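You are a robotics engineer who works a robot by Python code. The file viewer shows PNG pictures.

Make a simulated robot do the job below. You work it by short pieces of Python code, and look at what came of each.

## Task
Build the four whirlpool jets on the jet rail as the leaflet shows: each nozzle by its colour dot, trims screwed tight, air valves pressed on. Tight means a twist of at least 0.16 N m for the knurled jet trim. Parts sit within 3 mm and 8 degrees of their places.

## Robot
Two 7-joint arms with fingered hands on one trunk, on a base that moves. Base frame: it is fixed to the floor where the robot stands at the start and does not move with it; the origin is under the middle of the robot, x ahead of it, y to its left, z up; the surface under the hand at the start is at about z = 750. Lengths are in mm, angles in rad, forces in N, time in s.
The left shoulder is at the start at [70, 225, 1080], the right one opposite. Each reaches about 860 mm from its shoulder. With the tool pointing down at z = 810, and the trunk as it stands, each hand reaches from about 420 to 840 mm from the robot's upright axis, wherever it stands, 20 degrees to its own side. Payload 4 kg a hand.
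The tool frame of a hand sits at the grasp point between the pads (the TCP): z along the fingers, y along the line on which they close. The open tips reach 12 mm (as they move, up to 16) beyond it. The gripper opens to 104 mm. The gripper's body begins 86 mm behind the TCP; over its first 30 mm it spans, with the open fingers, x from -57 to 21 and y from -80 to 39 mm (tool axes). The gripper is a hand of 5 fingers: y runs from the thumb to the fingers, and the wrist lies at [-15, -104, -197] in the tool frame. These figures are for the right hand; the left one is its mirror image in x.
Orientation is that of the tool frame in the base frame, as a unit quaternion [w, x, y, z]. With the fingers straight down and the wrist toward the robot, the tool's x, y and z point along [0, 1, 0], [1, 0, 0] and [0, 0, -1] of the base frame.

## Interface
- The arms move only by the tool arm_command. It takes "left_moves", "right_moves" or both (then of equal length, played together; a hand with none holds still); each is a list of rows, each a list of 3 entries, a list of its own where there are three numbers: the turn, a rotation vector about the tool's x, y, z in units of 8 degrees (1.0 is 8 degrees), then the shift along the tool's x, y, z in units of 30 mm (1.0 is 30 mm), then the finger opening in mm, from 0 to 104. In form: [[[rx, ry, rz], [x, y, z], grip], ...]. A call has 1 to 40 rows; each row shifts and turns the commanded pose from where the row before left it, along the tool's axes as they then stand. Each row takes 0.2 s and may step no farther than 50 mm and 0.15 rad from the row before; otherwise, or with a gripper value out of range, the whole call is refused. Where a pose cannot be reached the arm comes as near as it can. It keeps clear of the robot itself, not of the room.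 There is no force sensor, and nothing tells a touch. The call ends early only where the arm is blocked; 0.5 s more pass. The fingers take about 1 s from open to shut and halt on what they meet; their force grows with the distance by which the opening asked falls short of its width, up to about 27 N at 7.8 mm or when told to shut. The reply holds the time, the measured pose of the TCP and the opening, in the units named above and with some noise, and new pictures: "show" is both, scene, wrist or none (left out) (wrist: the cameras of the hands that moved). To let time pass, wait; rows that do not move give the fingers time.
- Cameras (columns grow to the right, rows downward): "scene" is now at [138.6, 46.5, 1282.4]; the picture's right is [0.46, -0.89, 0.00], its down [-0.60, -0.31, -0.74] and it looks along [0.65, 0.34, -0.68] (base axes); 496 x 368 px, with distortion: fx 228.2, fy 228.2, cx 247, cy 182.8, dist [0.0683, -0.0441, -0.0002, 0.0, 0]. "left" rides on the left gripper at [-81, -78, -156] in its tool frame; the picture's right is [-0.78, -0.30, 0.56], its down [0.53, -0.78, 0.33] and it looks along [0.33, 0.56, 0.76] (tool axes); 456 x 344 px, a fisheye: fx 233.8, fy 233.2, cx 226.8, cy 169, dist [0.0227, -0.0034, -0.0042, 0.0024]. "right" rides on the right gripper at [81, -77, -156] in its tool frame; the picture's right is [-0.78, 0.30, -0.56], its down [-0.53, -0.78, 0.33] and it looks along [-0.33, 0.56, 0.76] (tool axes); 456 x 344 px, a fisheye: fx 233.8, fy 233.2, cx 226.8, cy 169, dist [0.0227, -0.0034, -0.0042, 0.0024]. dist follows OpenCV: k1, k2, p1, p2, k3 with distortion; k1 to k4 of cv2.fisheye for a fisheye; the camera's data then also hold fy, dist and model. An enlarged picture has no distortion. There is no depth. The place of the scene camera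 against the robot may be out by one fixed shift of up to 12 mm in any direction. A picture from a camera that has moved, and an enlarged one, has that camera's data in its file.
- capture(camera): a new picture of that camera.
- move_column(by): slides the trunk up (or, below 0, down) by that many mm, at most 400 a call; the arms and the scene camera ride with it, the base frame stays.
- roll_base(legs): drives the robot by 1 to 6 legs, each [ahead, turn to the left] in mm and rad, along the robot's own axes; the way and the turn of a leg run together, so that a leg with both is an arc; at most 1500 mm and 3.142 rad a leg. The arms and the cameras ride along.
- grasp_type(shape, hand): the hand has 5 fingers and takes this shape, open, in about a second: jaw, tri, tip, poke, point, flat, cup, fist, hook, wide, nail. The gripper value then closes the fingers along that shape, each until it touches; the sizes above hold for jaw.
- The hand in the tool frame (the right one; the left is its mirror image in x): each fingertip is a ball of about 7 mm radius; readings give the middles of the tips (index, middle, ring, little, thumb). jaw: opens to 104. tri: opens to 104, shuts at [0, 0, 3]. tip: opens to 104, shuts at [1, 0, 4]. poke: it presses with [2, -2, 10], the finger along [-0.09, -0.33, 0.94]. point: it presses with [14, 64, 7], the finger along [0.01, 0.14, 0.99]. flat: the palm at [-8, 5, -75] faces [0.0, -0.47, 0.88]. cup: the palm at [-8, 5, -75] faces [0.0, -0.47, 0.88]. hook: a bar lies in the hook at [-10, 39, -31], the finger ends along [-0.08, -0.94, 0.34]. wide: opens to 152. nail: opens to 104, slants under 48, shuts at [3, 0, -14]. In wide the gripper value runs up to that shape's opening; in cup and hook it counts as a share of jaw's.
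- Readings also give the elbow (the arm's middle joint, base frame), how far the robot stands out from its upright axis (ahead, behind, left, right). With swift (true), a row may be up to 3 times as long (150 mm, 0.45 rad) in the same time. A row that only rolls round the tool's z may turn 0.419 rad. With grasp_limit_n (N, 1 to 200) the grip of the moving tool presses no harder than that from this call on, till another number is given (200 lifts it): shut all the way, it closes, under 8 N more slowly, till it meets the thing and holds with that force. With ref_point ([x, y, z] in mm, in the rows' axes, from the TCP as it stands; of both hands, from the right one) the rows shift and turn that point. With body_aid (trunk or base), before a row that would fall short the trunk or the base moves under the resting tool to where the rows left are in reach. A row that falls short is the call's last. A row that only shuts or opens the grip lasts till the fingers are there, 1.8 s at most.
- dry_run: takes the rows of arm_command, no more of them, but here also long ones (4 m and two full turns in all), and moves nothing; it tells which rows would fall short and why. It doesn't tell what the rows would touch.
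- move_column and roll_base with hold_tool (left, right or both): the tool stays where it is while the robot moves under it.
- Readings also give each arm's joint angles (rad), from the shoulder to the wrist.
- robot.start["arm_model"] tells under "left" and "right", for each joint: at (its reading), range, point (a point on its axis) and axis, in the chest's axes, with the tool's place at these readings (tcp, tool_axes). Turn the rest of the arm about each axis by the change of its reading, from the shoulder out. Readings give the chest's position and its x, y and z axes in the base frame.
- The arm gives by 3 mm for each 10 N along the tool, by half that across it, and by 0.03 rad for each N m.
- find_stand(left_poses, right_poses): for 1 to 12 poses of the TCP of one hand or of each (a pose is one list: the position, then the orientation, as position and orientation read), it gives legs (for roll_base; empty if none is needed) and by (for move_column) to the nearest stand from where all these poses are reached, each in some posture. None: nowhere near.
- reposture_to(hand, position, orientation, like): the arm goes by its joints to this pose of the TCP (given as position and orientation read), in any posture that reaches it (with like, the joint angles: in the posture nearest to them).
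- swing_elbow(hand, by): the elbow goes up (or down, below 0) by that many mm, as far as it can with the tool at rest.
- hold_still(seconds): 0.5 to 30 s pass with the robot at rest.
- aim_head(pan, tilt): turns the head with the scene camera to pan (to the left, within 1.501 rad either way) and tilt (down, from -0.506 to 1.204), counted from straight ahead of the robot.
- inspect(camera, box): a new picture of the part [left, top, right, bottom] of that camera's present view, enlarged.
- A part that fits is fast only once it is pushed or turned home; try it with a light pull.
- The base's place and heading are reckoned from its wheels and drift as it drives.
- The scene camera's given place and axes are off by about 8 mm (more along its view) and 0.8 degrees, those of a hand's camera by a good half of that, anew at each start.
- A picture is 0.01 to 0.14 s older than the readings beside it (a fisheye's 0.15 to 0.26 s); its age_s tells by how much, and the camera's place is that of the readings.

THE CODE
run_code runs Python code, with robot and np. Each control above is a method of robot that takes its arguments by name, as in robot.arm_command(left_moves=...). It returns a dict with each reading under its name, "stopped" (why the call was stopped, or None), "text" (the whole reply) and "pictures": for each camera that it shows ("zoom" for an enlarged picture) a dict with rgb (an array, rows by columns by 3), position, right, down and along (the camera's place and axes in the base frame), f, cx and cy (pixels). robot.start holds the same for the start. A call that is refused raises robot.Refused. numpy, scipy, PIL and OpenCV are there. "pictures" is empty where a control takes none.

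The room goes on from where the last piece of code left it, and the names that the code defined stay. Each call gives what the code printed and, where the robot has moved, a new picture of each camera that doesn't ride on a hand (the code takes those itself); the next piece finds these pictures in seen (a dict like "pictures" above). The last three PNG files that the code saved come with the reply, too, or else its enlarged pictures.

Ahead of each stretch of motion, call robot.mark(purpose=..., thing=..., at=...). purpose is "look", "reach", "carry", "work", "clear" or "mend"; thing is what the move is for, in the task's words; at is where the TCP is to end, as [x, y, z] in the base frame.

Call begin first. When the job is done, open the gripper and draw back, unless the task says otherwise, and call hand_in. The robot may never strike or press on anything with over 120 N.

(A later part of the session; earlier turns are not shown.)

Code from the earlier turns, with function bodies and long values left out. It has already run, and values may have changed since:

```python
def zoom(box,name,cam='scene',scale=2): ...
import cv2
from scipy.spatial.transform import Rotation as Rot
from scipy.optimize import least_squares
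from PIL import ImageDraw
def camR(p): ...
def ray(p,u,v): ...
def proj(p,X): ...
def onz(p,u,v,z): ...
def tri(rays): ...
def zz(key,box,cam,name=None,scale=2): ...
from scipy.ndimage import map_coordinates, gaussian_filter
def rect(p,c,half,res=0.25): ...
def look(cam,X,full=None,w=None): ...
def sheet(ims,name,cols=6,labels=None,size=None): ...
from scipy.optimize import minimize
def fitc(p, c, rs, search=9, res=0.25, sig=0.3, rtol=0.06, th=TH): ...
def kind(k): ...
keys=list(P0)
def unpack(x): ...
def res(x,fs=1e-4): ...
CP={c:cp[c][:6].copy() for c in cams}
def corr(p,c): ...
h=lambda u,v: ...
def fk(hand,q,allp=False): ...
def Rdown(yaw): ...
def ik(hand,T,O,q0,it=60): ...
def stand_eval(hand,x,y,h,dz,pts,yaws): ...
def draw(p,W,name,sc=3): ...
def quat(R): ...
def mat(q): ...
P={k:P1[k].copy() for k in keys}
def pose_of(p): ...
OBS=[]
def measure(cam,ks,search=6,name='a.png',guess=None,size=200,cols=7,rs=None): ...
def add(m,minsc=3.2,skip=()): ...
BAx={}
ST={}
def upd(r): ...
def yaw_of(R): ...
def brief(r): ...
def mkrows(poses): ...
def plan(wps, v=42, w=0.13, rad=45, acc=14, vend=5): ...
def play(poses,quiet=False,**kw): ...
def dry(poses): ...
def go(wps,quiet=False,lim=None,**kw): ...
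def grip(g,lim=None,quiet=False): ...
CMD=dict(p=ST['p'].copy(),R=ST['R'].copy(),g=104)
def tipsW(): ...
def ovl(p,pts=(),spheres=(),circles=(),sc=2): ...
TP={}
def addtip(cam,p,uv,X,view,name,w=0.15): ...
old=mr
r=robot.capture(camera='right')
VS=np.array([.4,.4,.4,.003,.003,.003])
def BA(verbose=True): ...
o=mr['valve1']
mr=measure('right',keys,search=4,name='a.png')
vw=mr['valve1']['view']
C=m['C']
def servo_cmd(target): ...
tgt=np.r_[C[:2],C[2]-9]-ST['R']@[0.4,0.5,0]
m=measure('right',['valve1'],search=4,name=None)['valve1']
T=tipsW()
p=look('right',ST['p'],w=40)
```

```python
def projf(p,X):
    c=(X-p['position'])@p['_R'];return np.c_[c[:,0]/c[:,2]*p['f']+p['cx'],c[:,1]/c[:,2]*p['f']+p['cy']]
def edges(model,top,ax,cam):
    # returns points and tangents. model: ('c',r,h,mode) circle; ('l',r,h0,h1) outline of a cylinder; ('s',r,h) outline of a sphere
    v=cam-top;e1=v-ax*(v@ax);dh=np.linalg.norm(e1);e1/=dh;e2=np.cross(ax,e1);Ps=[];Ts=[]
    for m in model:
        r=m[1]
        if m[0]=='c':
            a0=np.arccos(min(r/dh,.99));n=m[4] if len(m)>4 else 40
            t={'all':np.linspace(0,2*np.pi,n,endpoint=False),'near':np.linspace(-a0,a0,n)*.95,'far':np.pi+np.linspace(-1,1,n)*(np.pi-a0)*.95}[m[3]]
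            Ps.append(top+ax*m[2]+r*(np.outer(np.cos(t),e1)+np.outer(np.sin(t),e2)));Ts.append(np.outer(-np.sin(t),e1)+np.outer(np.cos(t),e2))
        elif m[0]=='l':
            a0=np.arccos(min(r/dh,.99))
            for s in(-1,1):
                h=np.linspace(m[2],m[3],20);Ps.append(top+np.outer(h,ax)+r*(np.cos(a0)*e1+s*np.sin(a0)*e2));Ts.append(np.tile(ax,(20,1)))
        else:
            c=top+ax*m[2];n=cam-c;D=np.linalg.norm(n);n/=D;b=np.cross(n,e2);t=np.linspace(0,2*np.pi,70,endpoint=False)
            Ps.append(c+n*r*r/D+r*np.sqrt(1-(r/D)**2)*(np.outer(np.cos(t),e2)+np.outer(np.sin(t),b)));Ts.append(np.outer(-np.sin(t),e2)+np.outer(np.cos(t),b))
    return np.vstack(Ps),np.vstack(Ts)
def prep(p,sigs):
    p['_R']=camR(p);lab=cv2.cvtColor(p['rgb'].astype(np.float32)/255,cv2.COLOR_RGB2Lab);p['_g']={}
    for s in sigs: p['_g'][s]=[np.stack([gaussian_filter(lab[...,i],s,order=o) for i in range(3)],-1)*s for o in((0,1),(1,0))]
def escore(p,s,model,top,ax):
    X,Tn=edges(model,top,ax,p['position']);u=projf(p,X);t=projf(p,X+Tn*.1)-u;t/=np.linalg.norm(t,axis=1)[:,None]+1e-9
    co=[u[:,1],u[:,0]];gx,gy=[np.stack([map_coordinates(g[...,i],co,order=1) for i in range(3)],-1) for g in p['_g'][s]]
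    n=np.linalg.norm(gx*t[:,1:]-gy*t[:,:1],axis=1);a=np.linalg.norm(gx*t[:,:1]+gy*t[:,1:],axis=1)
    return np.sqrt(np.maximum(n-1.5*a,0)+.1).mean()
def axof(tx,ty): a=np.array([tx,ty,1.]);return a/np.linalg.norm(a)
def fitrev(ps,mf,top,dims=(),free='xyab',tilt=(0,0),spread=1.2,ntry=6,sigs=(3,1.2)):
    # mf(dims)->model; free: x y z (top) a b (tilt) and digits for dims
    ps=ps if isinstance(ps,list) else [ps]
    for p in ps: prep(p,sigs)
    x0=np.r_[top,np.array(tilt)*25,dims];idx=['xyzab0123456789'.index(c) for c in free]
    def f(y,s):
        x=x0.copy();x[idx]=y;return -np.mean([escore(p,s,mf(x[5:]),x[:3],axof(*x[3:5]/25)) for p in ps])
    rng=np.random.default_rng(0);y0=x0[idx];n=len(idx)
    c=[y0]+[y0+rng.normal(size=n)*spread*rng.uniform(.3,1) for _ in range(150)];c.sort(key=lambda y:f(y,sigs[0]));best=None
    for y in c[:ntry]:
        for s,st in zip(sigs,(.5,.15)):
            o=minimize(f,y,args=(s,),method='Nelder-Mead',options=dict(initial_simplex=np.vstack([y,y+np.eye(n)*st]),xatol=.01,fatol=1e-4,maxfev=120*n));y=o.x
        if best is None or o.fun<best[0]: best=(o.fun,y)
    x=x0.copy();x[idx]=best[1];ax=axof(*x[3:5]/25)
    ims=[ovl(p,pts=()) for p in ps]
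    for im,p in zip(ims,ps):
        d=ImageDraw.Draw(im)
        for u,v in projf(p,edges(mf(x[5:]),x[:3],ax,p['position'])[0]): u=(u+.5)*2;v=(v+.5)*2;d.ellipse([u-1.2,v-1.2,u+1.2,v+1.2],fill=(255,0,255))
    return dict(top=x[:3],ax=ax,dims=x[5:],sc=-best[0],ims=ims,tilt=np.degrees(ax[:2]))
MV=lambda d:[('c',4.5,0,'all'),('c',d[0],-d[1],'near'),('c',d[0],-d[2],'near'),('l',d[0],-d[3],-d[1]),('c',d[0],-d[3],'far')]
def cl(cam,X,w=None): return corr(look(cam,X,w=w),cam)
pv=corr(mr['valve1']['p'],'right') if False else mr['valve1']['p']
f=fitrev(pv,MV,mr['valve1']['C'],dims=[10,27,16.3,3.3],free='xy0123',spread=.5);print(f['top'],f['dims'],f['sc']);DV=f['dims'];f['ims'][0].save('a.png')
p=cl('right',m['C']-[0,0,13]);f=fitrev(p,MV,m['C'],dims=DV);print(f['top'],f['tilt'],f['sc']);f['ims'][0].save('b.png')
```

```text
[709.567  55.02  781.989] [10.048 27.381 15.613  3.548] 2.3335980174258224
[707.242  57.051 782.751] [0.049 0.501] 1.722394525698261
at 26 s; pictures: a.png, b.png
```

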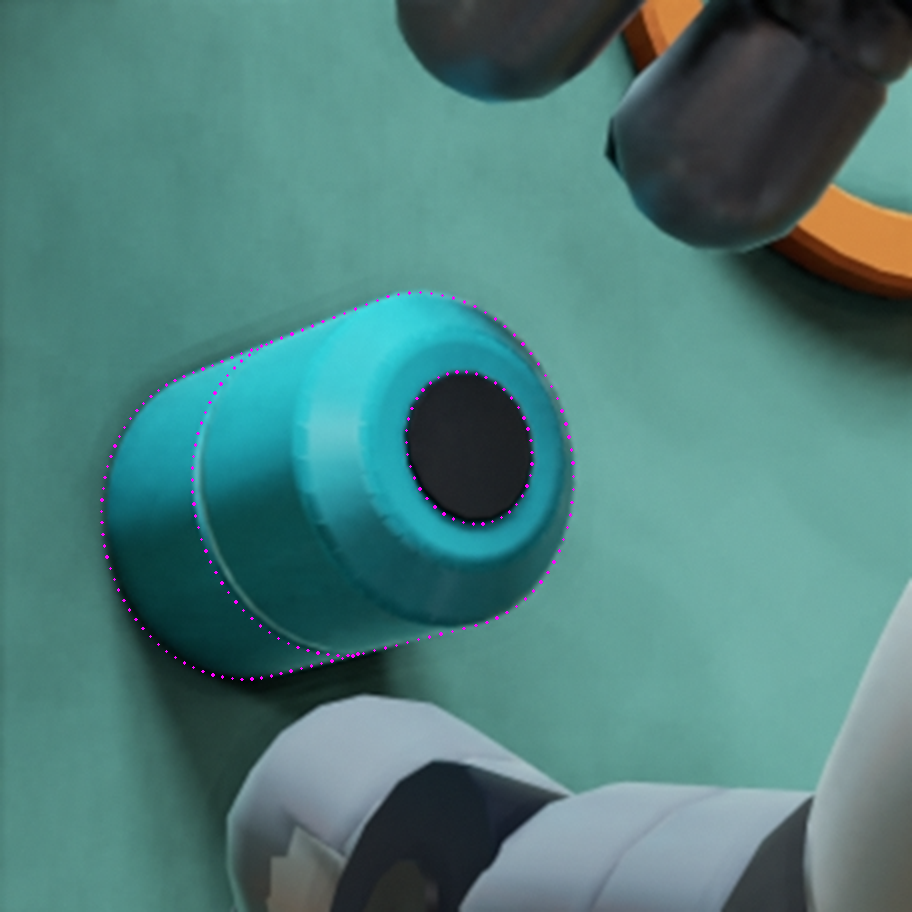

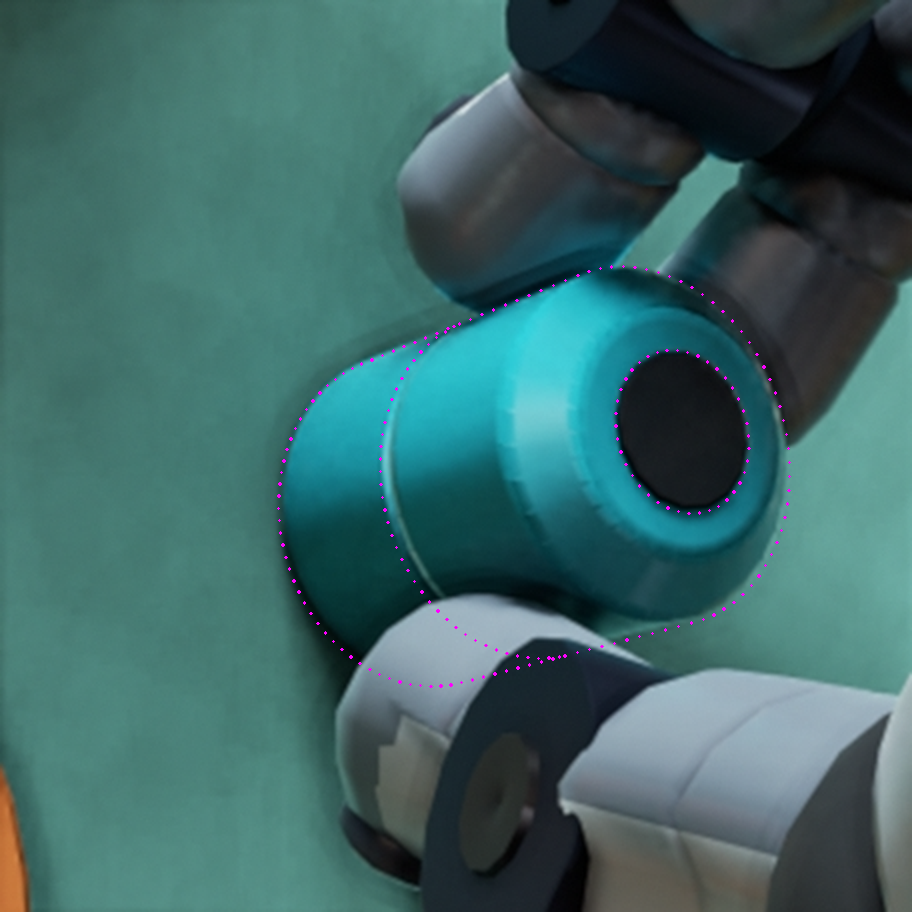

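```python
H={}
def sethold(f): H['t']=ST['R'].T@(f['top']-ST['p']);H['a']=ST['R'].T@f['ax'];print('held top in tool',H['t'],'axis',H['a'])
def held(): return ST['p']+ST['R']@H['t'],ST['R']@H['a']
sethold(f)
robot.mark(purpose='carry',thing='air valve',at=(P['stub2']+[0,0,5]).tolist())
tg=np.r_[P['stub2'][:2],843]
go([(CMD['p']+[0,0,60],None,None),([680,200,880],0,None),(tg+[0,-30,45],20,None),(tg,22,None)])
mr=measure('right',['stub2','stub1','blue','green','yellow','red','gdot','ydot','bdot','rdot'],search=5,name='a.png')
for k in mr: print(k,mr[k]['dC'][:2],round(mr[k]['sc'],1))
t,a=held();p=cl('right',t-[0,0,30],w=42);f=fitrev(p,MV,t,dims=DV);print(t,f['top'],f['tilt'],f['sc']);f['ims'][0].save('b.png')
ps=cl('scene',t-[0,0,25]);ovl(ps,circles=[(f['top']-f['ax']*DV[1],10),(P['stub2'],4.4)]).save('c.png')
```

```text
held top in tool [ 1.375 -1.003 -8.349] axis [ 0.012 -0.001 -1.   ]
t=30.2 stop=None p=[632.5 552.3 843.2] err=[-1.1 -0.9  0.2] rerr=[-0.06 -0.1   0.02] yaw=22.0 w=11.2 elb=[514.6, 217.9, 1169.9] q=[-0.911, 2.098, 0.581, 1.854, 1.054, -0.962, 1.534] chestz=1078.6
stub2 [-1.592  3.004] 2.9
stub1 [-2.319  2.255] 5.0
blue [-1.948  3.242] 4.9
green [-2.365  2.857] 4.4
yellow [-2.282  2.386] 4.4
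gdot [-1.935  2.434] 6.9
ydot [-2.219  2.15 ] 8.0
bdot [-1.784  2.95 ] 6.8
[631.041 553.208 851.545] [633.799 555.705 851.545] [0.487 3.848] 1.795574051997113
at 30 s; pictures: scene, a.png, b.png, c.png
```

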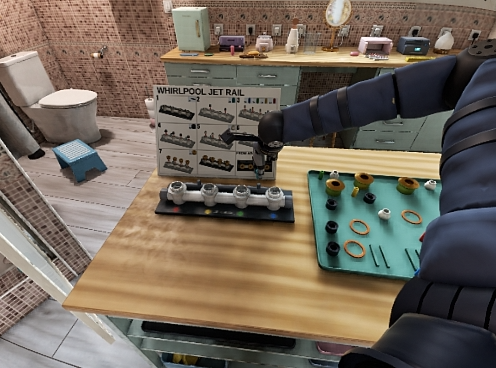

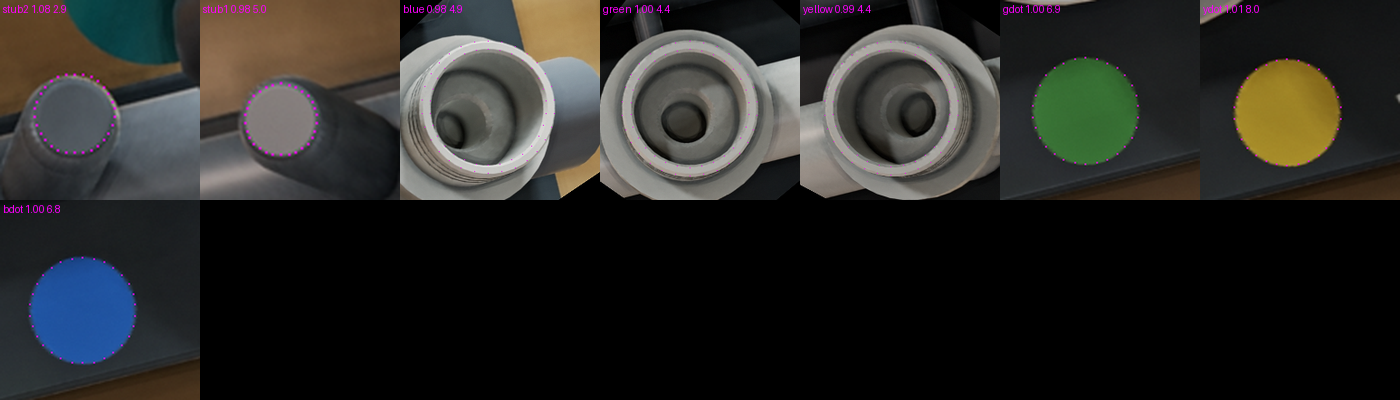

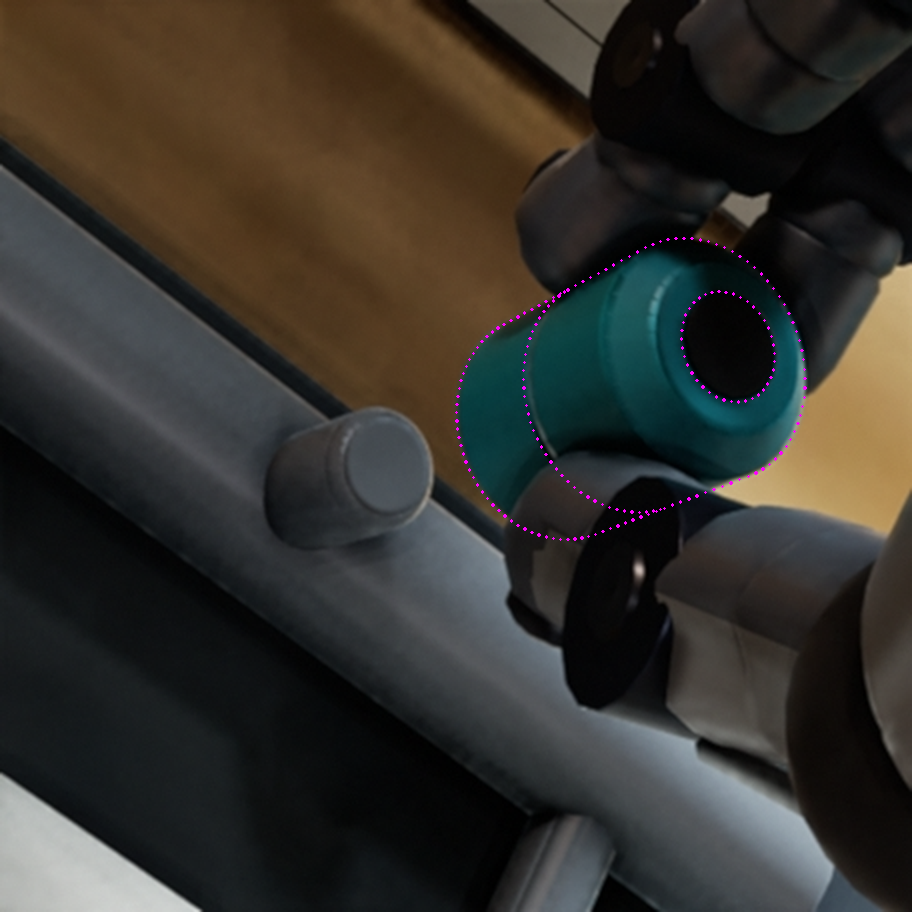

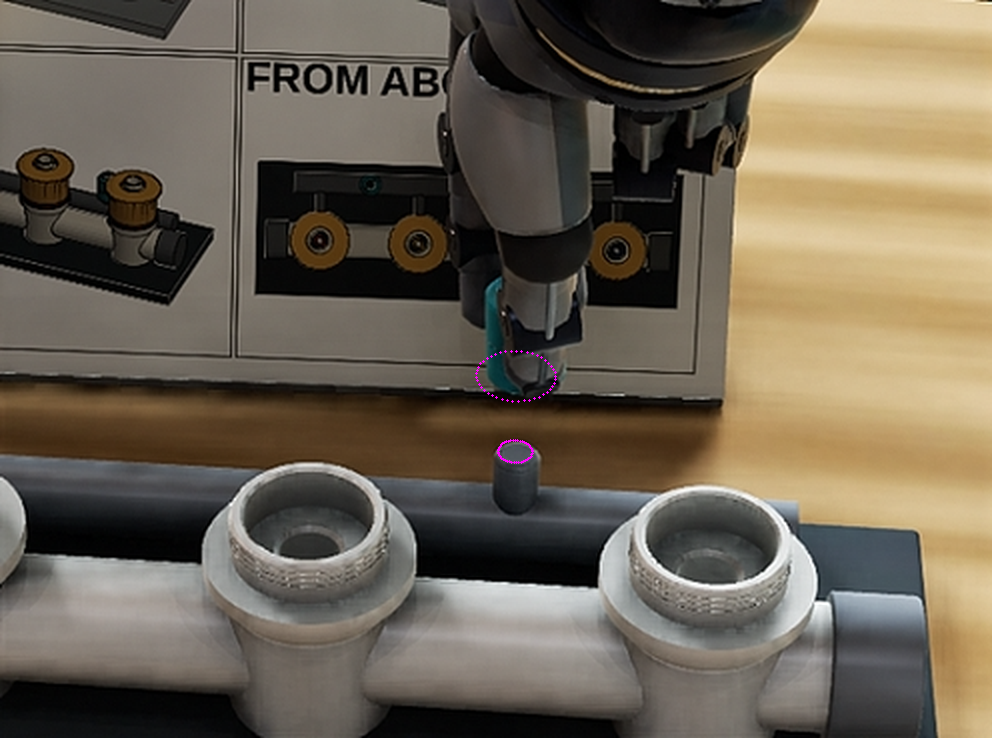

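```python
print(ST['tips'])
add(mr);BA()
mr=measure('right',['stub2','stub1','blue','green','yellow','gdot','ydot','bdot'],search=5,name=None)
for k in mr: print(k,mr[k]['dC'][:2],round(mr[k]['sc'],1))
p=cl('right',f['top']-[0,0,13]);f=fitrev(p,MV,f['top'],dims=DV,free='xyzab',spread=.7);print(f['top'],f['tilt'],f['sc']);f['ims'][0].save('a.png')
MS=lambda d:[('c',d[0],0,'all'),('l',d[1],-1.5,-12),('c',d[1],-d[2],'far')]
p=cl('right',P['stub2']-[0,0,5]);fs=fitrev(p,MS,mr['stub2']['C'],dims=[4.35,5.6,1.3],free='xy012',spread=.4);print(fs['top'],fs['dims'],fs['sc']);fs['ims'][0].save('b.png')
```

```text
[[  9.3  12.5   4. ]
 [ -9.   13.2   3.3]
 [-24.9  -4.1 -65.7]
 [-37.1  -4.6 -71.2]
 [  0.7 -13.5   2.2]]
cost 48.77245276564922 rms 0.2558270183655106 epoch [ 4.832  3.206 -0.005]
scene0 [ 3.634  7.695 13.733] [ 0.628 -0.634 -0.554] sd [1.165 0.897 1.121]
scene [ 3.631  8.875 11.784] [ 0.624 -0.645 -0.562] sd [0.906 0.866 1.189]
left [ 0.876  3.921 -1.604] [-0.162 -0.026 -0.007] sd [1.097 0.95  1.284]
right [-5.795 -3.229 -6.957] [-0.162  0.254 -0.108] sd [0.477 0.497 1.233]
{'ball': 783.73, 'body': 824.78, 'dot': 765.22, 'gas': 758.73, 'noz': 789.71, 'seat': 775.73, 'stub': 799.07, 'trim': 790.94, 'valve': 782.92} sd z 1.16 sd xy [0.947 0.824] pitch 96.21660702931149
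view 0right [ 0.212 -0.127 -0.234] [-0.583  0.898  1.96 ] 20
view 1 [ 0.009  0.031 -0.003] [ 0.709 -1.337 -1.125] 34
view 2 [-0.384  0.133 -0.232] [-1.595 -0.222 -0.205] 22
view 3 [ 0.066 -0.114 -0.158] [-0.188  0.464 -6.017] 10
view 6 [-0.423  0.14   0.538] [0.788 0.756 0.976] 12
view 9 [0.626 0.106 0.006] [-1.625  1.103  0.916] 7
bad [(2, 'idx', 1.14), (2, 'mid', 1.11), (2, 'thumb', 1.32), (1, 'thumb', 1.73), (1, 'idx', 0.77), (6, 'mid', 1.1)]
stub2 [0.197 0.755] 2.8
stub1 [-0.543  0.543] 4.8
blue [-0.223  0.925] 5.1
green [-0.436  0.765] 4.4
yellow [-0.52   0.631] 4.4
gdot [-0.178  0.681] 6.9
ydot [-0.394  0.519] 8.3
bdot [-0.096  0.93 ] 6.8
[633.969 555.1   851.11 ] [0.9   3.123] 1.8115741605493574
[631.351 555.788 799.068] [4.754 6.04  2.261] 1.8465247185527938
at 30 s; pictures: a.png, b.png
```

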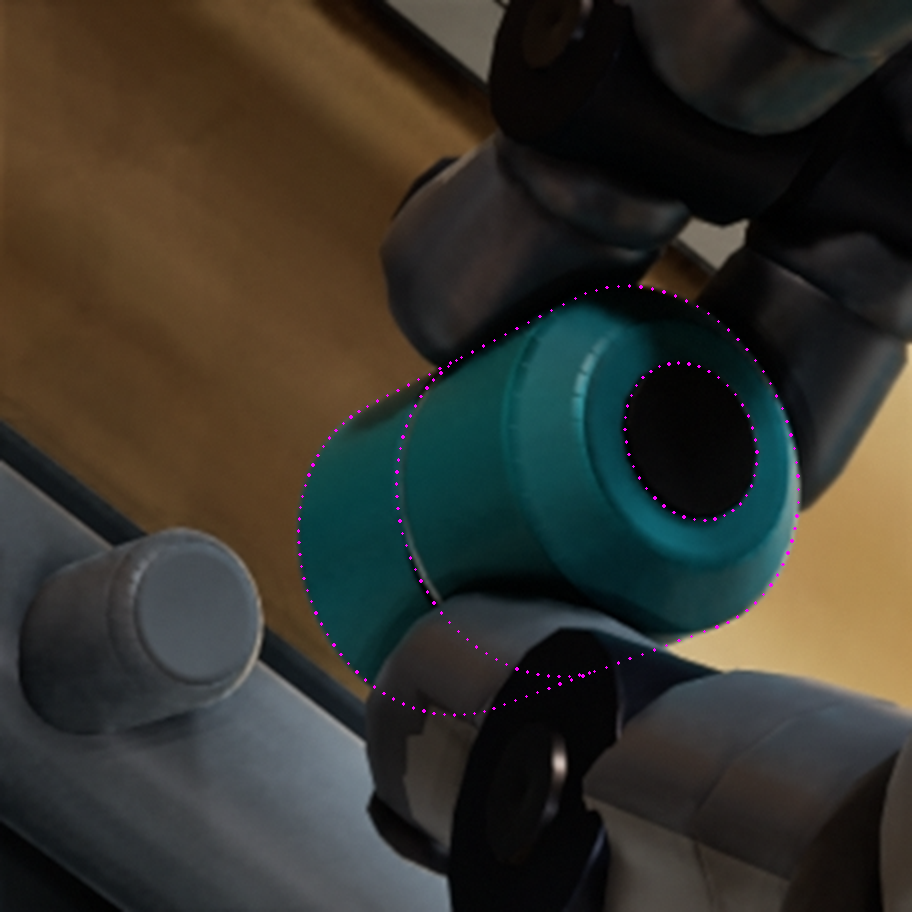

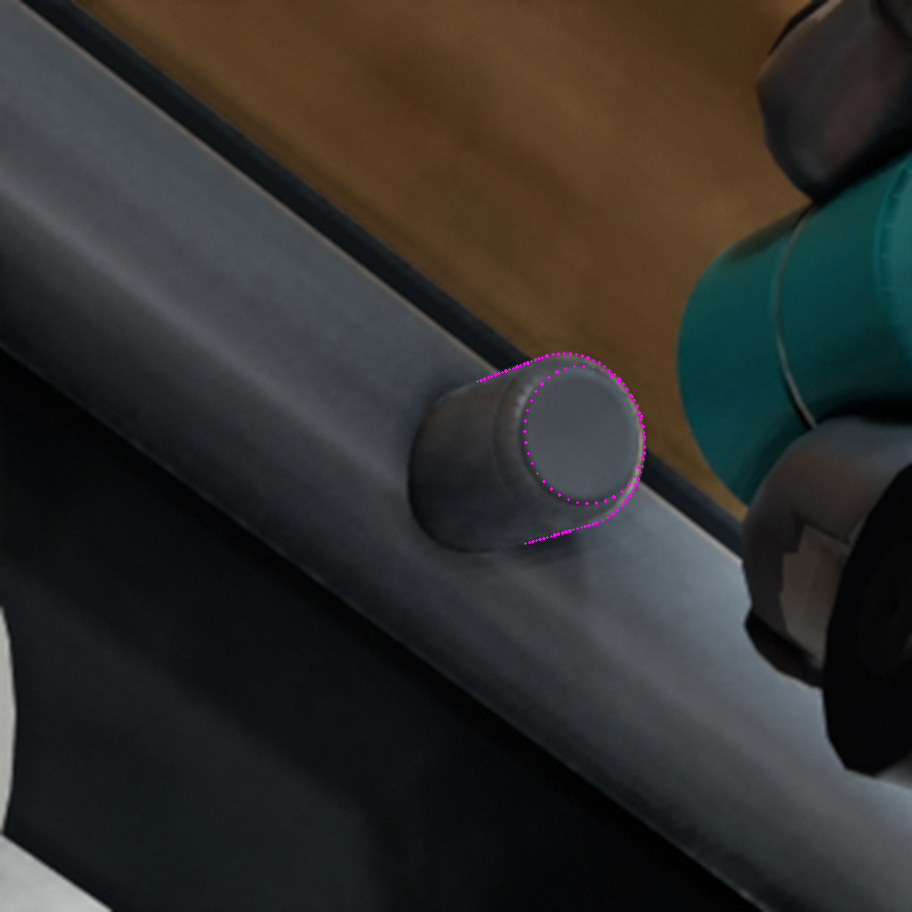

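```python
VC={}
def corr(p,c):
    q=dict(p);R0=camR(p);a=CP[c].copy()
    key=(c,tuple(np.round(p['position'],2)),tuple(np.round(p['along'],4)))
    if key in VC: a=a+VC[key]
    R=R0@Rot.from_rotvec(a[3:6]).as_matrix()
    q['position']=np.array(p['position'])+R0@a[:3];q['right'],q['down'],q['along']=R.T;return q
RAILK=['blue','green','yellow','red','gdot','ydot','bdot','rdot','stub1','stub2']
def loc(ks,cam='right',name=None,minsc=3.6,search=4,keep=False,verbose=True):
    f0=robot.capture(camera=cam)['pictures'][cam];key=(cam,tuple(np.round(f0['position'],2)),tuple(np.round(f0['along'],4)));VC.pop(key,None)
    m=measure(cam,ks,search=search,name=name);g=[o for o in m.values() if o['sc']>=minsc and abs(o['s']-1)<0.06]
    o0,R0=pose_of(f0)
    def f(v,raw=False):
        a=CP[cam]+v;r=[]
        for o in g:
            q=Rot.from_rotvec(-a[3:]).apply(R0.T@(P[o['k']]-o0)-a[:3]);n=np.linalg.norm(q);r.append((q/n-o['d'])*n)
        if raw: return np.linalg.norm(r,axis=1) if r else []
        return np.r_[np.ravel(r)/0.12,v/[.7,.7,.7,.004,.004,.004]]
    s=least_squares(f,np.zeros(6),loss='soft_l1',f_scale=1.5,x_scale=[1,1,1,.005,.005,.005]);VC[key]=s.x
    if verbose: print('loc',cam,s.x[:3].round(2),(s.x[3:]*1000).round(1),{o['k']:round(float(e),2) for o,e in zip(g,f(s.x,True))})
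    if keep: add({o['k']:o for o,e in zip(g,f(s.x,True)) if e<0.5})
    fc=corr(f0,cam)
    if cam=='right': ST['co'],ST['cR']=pose_of(fc);LOG.append((CMD['p'].copy(),CMD['R'].copy(),ST['p'].copy(),ST['R'].copy(),o0,R0,ST['co'],ST['cR']))
    return m
LOG=[]
def camnow():
    ST['co'],ST['cR']=pose_of(corr(robot.capture(camera='right')['pictures']['right'],'right'))
def sethold(f): H['t']=ST['cR'].T@(f['top']-ST['co']);H['a']=ST['cR'].T@f['ax']
def held(): return ST['co']+ST['cR']@H['t'],ST['cR']@H['a']
camnow();sethold(f)
def align(foot,ax,target,k=1.0):
    # commanded pose that brings the held part's foot to target with its axis upright
    c=np.cross(ax,[0,0,1]);dR=Rot.from_rotvec(k*c/(np.linalg.norm(c)+1e-12)*np.arcsin(np.linalg.norm(c))).as_matrix()
    return np.array(target)+dR@(CMD['p']-foot),dR@CMD['R']
loc(RAILK);t,a=held();foot=t-a*DV[1];print(t,foot,P['stub2'])
p=cl('right',P['stub2']-[0,0,5]);fs=fitrev(p,MS,P['stub2'],dims=[4.5,6,2],free='xy012',spread=.4);print(fs['top'],fs['dims'])
X,O=align(foot,a,P['stub2']+[0,0,3]);print(X,CMD['p'])
go([(X+[0,0,8],O,None),(X,O,None)],v=10,rad=6)
loc(RAILK);t,a=held();p=cl('right',t-[0,0,18]);f=fitrev(p,MV,t,dims=DV,free='xyzab',spread=.5,tilt=a[:2]);print(t,f['top'],f['tilt'],f['sc'],'foot',f['top']-f['ax']*DV[1]-P['stub2']);f['ims'][0].save('a.png')
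ps=cl('scene',t-[0,0,25]);ovl(ps,circles=[(f['top']-f['ax']*DV[1],10)]).save('b.png')
```

```text
loc right [ 0.81  0.36 -0.02] [-0.8  0.5  1.5] {'blue': 0.05, 'green': 0.23, 'yellow': 0.09, 'gdot': 0.08, 'ydot': 0.07, 'bdot': 0.03, 'stub1': 0.08}
[634.137 554.178 851.449] [633.705 552.695 824.112] [631.287 555.149 799.068]
[631.685 554.816 799.068] [4.788 6.037 2.202]
[630.888 554.619 820.952] [633.604 553.188 843.   ]
t=31.1 stop=None p=[629.3 553.8 821.6] err=[-1.6 -0.8  0.6] rerr=[-0.03 -0.07  0.01] yaw=22.0 w=11.2 elb=[515.1, 218.6, 1170.7] q=[-0.949, 2.096, 0.536, 1.876, 0.918, -0.888, 1.681] chestz=1081.3
loc right [ 1.39 -1.12 -3.16] [ 0.2 -0.4  3.2] {'blue': 0.07, 'green': 0.15, 'yellow': 0.06, 'gdot': 0.08, 'ydot': 0.09, 'bdot': 0.02, 'stub1': 0.05}
[630.925 555.527 832.367] [630.874 555.549 832.481] [-0.038 -0.337] 1.598132231687058 foot [-0.395  0.56   6.032]
at 31 s; pictures: scene, a.png, b.png
```

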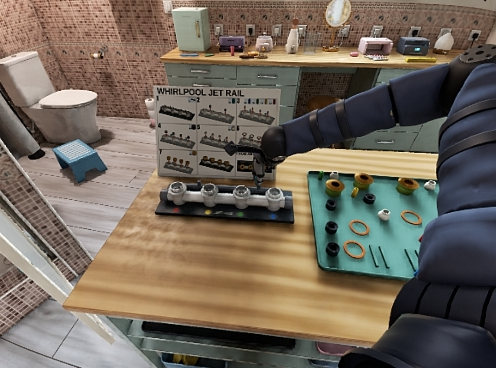

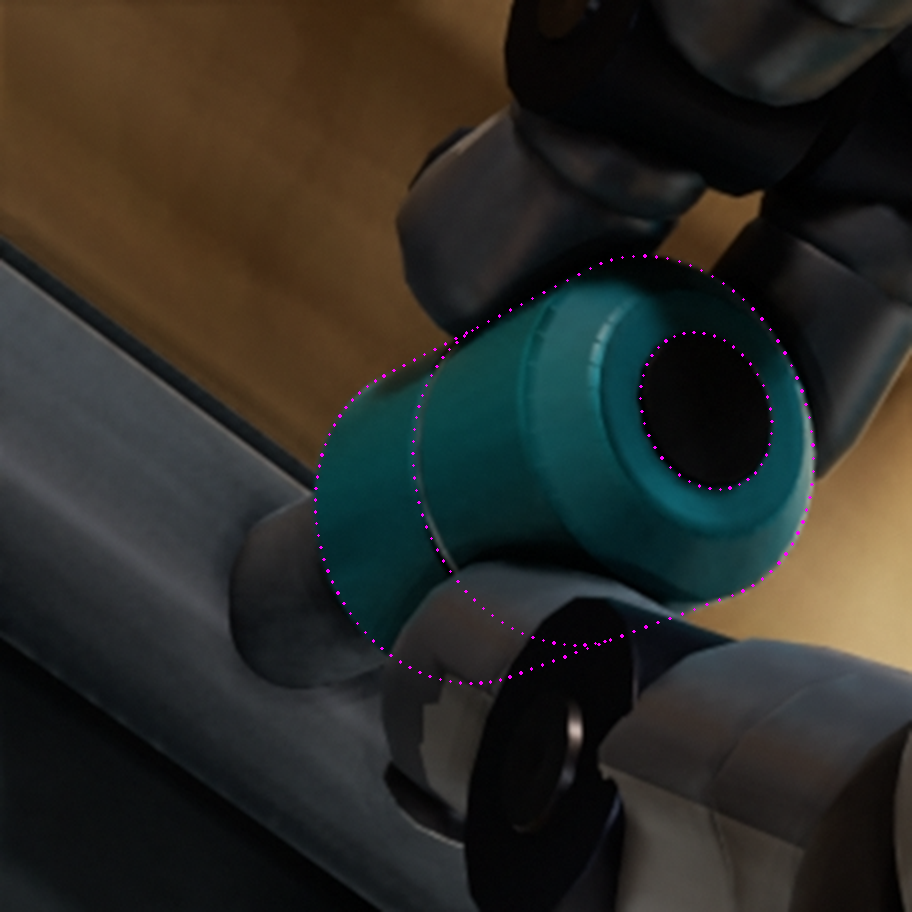

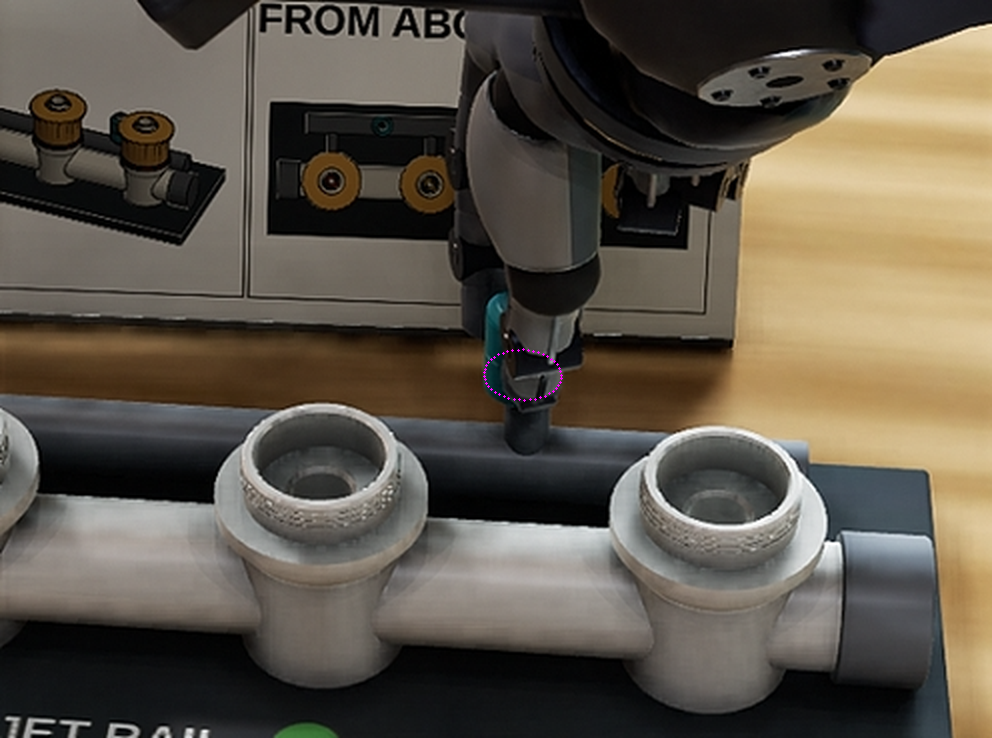

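```python
loc(RAILK);print(held()[0],ST['co'],LOG[-1][4])
r=robot.hold_still(seconds=0.5);upd(r);brief(r)
loc(RAILK,name='a.png');print(held()[0],ST['co'],LOG[-1][4])
for l in LOG: print(l[1].T@(l[6]-l[0]),l[3].T@(l[4]-l[2]))
```

```text
loc right [ 1.41 -1.12 -3.15] [ 0.3 -0.5  3.2] {'blue': 0.07, 'green': 0.15, 'yellow': 0.06, 'gdot': 0.08, 'ydot': 0.09, 'bdot': 0.02, 'stub1': 0.06}
[630.933 555.528 832.362] [517.775 597.534 984.161] [524.6 590.8 977.2]
t=31.6 stop=None p=[629.4 554.1 822.1] err=[-1.5 -0.5  1.1] rerr=[0.04 0.02 0.11] yaw=22.1 w=11.2 elb=[515.1, 218.6, 1170.7] q=[-0.949, 2.096, 0.536, 1.876, 0.918, -0.888, 1.681] chestz=1081.3
loc right [-0.46 -0.31 -0.19] [-0.1 -0.5  1.8] {'blue': 0.06, 'green': 0.16, 'yellow': 0.06, 'gdot': 0.06, 'ydot': 0.1, 'bdot': 0.03, 'stub1': 0.06}
[631.427 556.011 829.335] [518.262 598.033 981.124] [524.6 590.9 977.7]
[  89.668  -82.533 -159.263] [  82.093  -77.844 -155.824]
[  89.4    -83.119 -162.405] [  80.303  -77.628 -155.138]
[  89.385  -83.114 -162.407] [  80.303  -77.628 -155.138]
[  89.529  -82.582 -159.34 ] [  80.545  -77.842 -154.925]
at 32 s; pictures: scene, a.png
```

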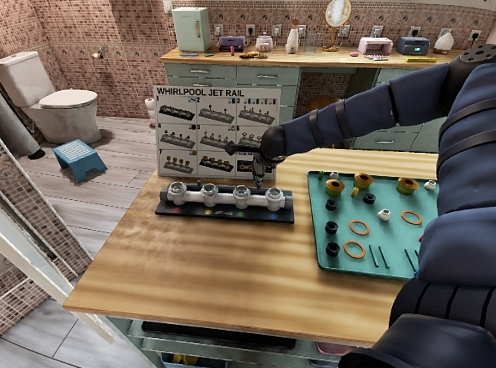

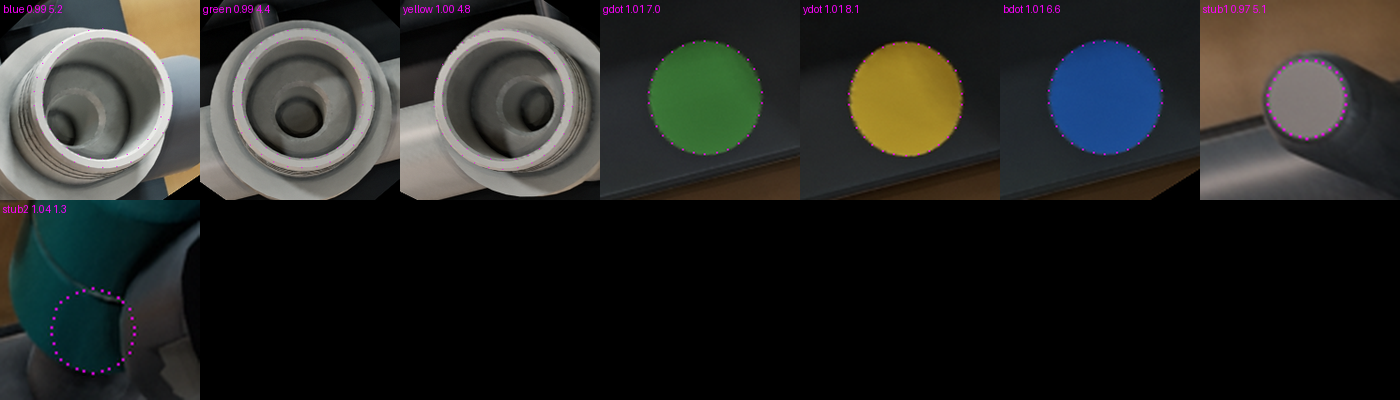

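```python
def go(wps,quiet=False,lim=None,settle=2,**kw):
    ps=plan(wps,**kw);ps+=[ps[-1]]*settle
    return play(ps,quiet,**({'grasp_limit_n':lim} if lim else {}))
def grip(g,lim=None,quiet=False,settle=1):
    return play([(CMD['p'],CMD['R'],g)]*(1+settle),quiet,**({'grasp_limit_n':lim} if lim else {}))
HE=LOG[-1][1].T@(LOG[-1][6]-LOG[-1][0])
def lag(): return ST['co']-(CMD['p']+CMD['R']@HE)
t,a=held();foot=t-a*DV[1];tg=(P['stub2']+fs['top'])/2;d=tg-foot;print(d)
robot.mark(purpose='work',thing='air valve: press on its stub',at=(CMD['p']+d-[0,0,15]).tolist())
X=CMD['p']+d
go([(X+[0,0,1.5],None,None),(X-[0,0,12],None,None)],v=4,rad=1,lim=200)
def chk(name='a.png',free='xyzab'):
    loc(RAILK);t,a=held();p=cl('right',t-[0,0,16]);f=fitrev(p,MV,t,dims=DV,free=free,spread=.8,tilt=a[:2]);f['ims'][0].save(name)
    print('lag',lag(),'slip',f['top']-t,'tilt',f['tilt'],'sc',round(f['sc'],2),'top',f['top'],'foot',f['top']-f['ax']*DV[1]);return f
f=chk()
cl_=cl('scene',P['stub2']);ovl(cl_).save('b.png')
```

```text
[ 0.043 -1.189 -2.886]
t=33.0 stop=None p=[630.9 552.8 809.1] err=[-0.  -0.6  3. ] rerr=[ 0.29 -0.01  0.11] yaw=22.1 w=10.8 elb=[511.6, 234.0, 1175.5] q=[-0.934, 2.145, 0.45, 1.871, 0.89, -0.827, 1.763] chestz=1079.9
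loc right [ 0.55  0.08 -0.9 ] [0.9 0.5 3.4] {'blue': 0.05, 'green': 0.18, 'yellow': 0.02, 'gdot': 0.09, 'ydot': 0.07, 'bdot': 0.03, 'stub1': 0.02}
lag [-0.251 -0.432  2.92 ] slip [1.323 0.017 2.421] tilt [1.84  0.065] sc 1.24 top [632.773 554.815 819.849] foot [631.894 554.784 792.483]
at 33 s; pictures: scene, a.png, b.png
```

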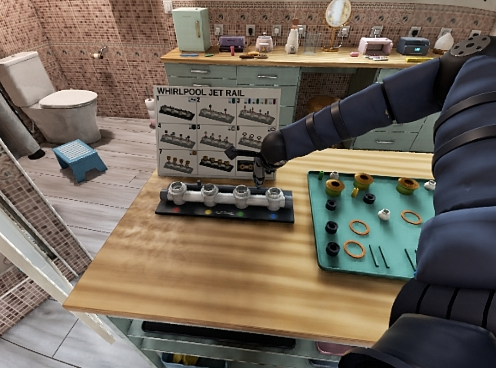

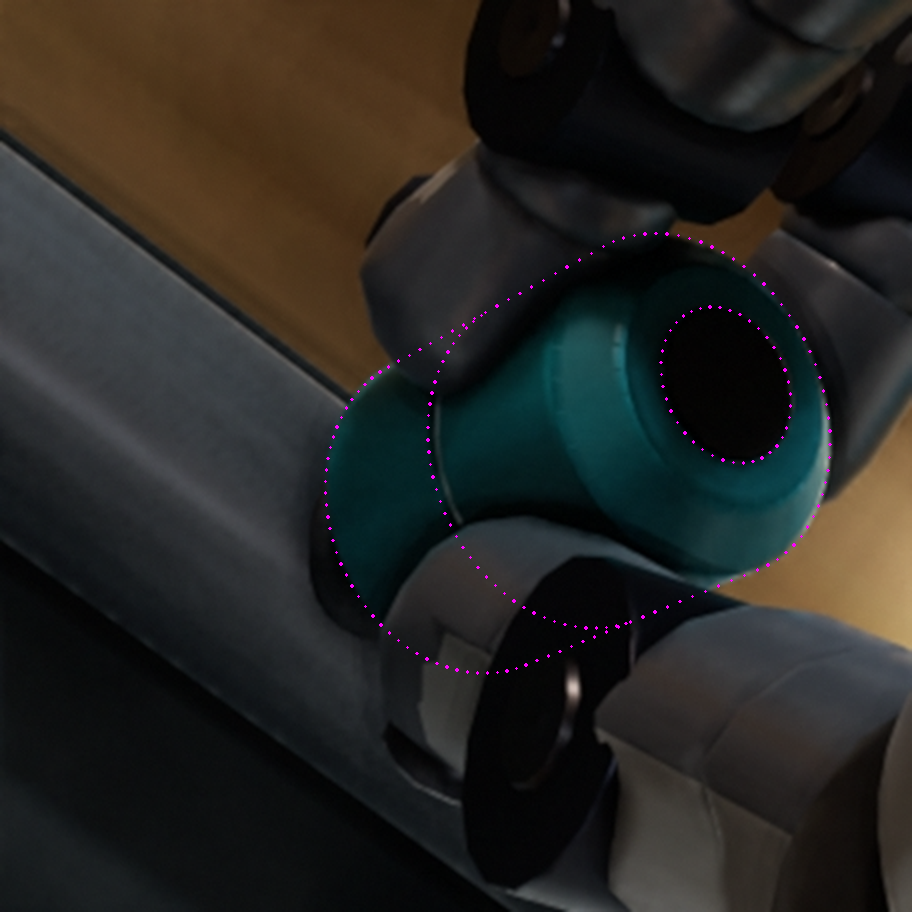

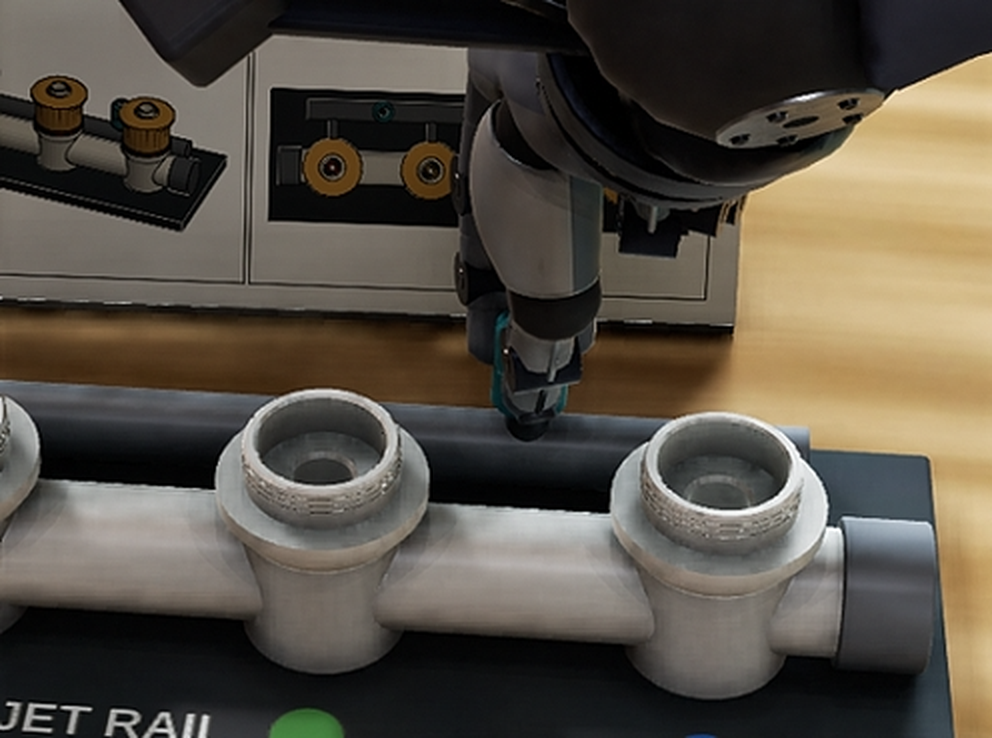

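```python
print(ST['tips'])
go([(CMD['p']-[0,0,8],None,None)],v=3)
f=chk();print(ST['tips'])
ovl(cl('scene',P['stub2'])).save('b.png')
```

```text
[[  8.1  10.3   3.8]
 [-12.2  12.4   3.1]
 [-24.9  -4.1 -65.7]
 [-37.1  -4.6 -71.2]
 [  0.3 -11.1   1.6]]
t=34.4 stop=None p=[631.2 552.3 802.7] err=[ 0.3 -1.1  4.6] rerr=[ 0.26 -0.26  0.11] yaw=22.1 w=9.6 elb=[514.1, 237.1, 1173.9] q=[-0.955, 2.149, 0.456, 1.866, 0.867, -0.824, 1.784] chestz=1082.0
loc right [ 0.86 -0.47 -0.4 ] [0.1 2.8 2.2] {'blue': 0.08, 'green': 0.19, 'yellow': 0.03, 'gdot': 0.09, 'ydot': 0.08, 'bdot': 0.04, 'stub1': 0.03}
lag [ 0.032 -1.324  3.9  ] slip [0.813 0.845 2.117] tilt [ 2.022 -1.887] sc 1.24 top [633.038 554.085 813.079] foot [632.072 554.987 785.73 ]
[[ 11.    7.7   2.9]
 [ -8.6  14.7   4.3]
 [-24.9  -4.1 -65.7]
 [-37.1  -4.6 -71.2]
 [ -2.1 -11.4   1.6]]
at 34 s; pictures: scene, a.png, b.png
```

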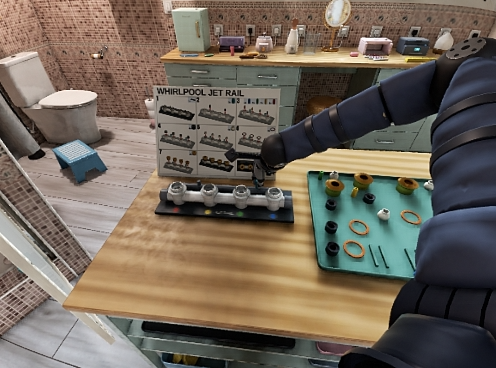

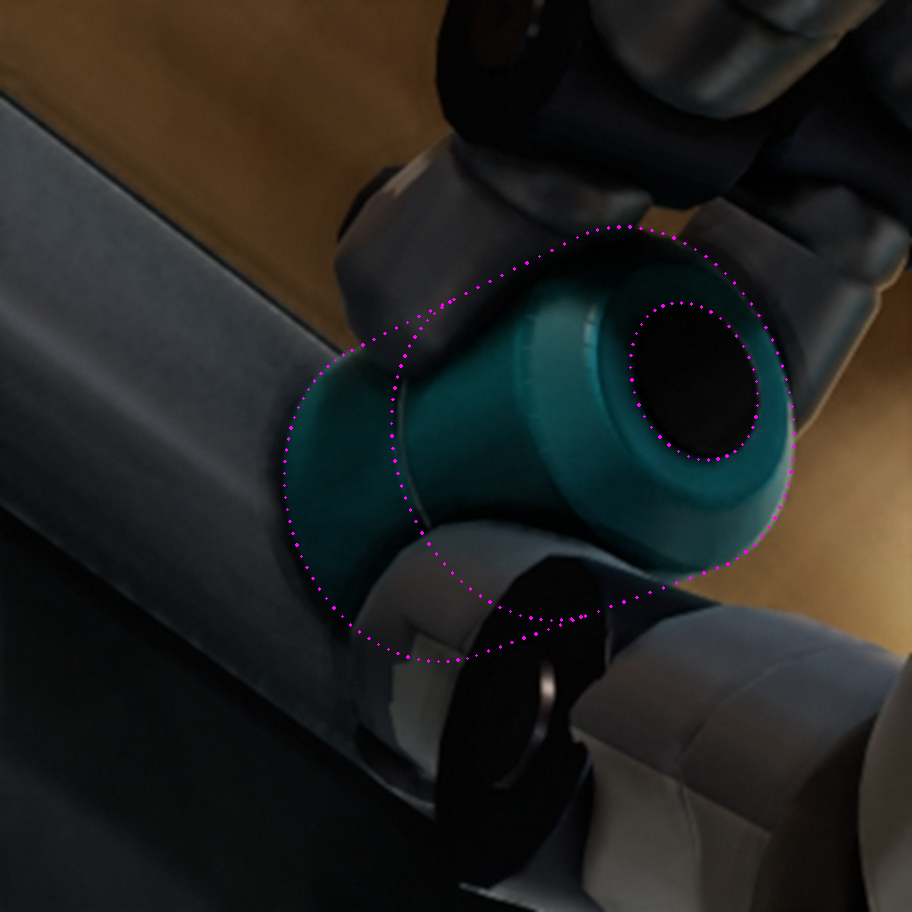

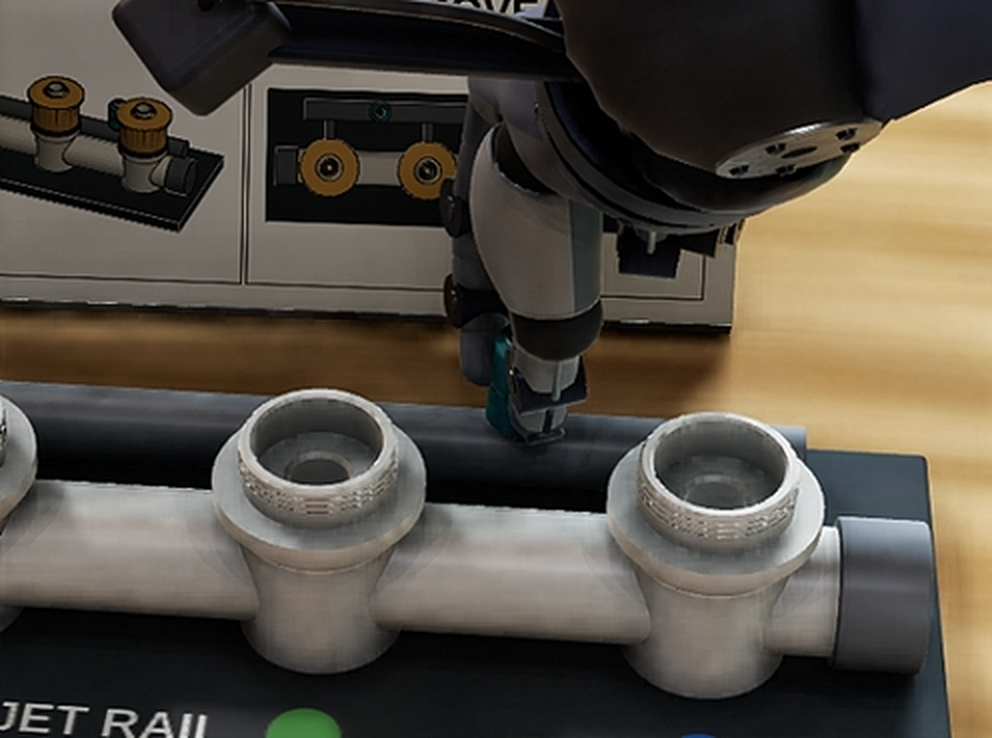

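```python
go([(CMD['p']-[0,0,3.5],None,None)],v=2)
f=chk();print(ST['tips'])
f2=fitrev(cl('right',f['top']-[0,0,14]),MV,np.r_[631.5,555,f['top'][2]],dims=DV,free='zab',spread=.8);print(f2['top'],f2['tilt'],f2['sc'])
ovl(cl('scene',P['stub2'])).save('b.png')
pp=cl('scene',P['stub1']-[0,0,7]);ovl(pp,circles=[(P['stub1'],4.4),(P['stub1']-[0,0,14],6)]).save('c.png')
```

```text
t=35.4 stop=None p=[629.  553.2 801.1] err=[-1.9 -0.2  6.5] rerr=[ 0.38 -0.49  0.26] yaw=22.2 w=10.5 elb=[518.0, 230.9, 1171.8] q=[-0.962, 2.149, 0.457, 1.864, 0.855, -0.819, 1.789] chestz=1079.8
loc right [ 0.88 -1.35 -0.33] [0.6 1.8 5.7] {'blue': 0.09, 'green': 0.21, 'yellow': 0.03, 'gdot': 0.11, 'ydot': 0.1, 'bdot': 0.04, 'stub1': 0.04}
lag [-1.521 -0.417  6.617] slip [ 2.35  -1.601  1.558] tilt [ 0.924 -1.48 ] sc 1.23 top [633.494 554.117 811.663] foot [633.053 554.824 784.294]
[[  9.    7.3   3.4]
 [ -9.4  13.7   3.2]
 [-24.9  -4.1 -65.7]
 [-37.1  -4.6 -71.2]
 [ -2.1 -11.4   1.6]]
[631.5   555.    814.011] [-0.041 -0.199] 1.1477263447496935
at 35 s; pictures: scene, a.png, b.png, c.png
```

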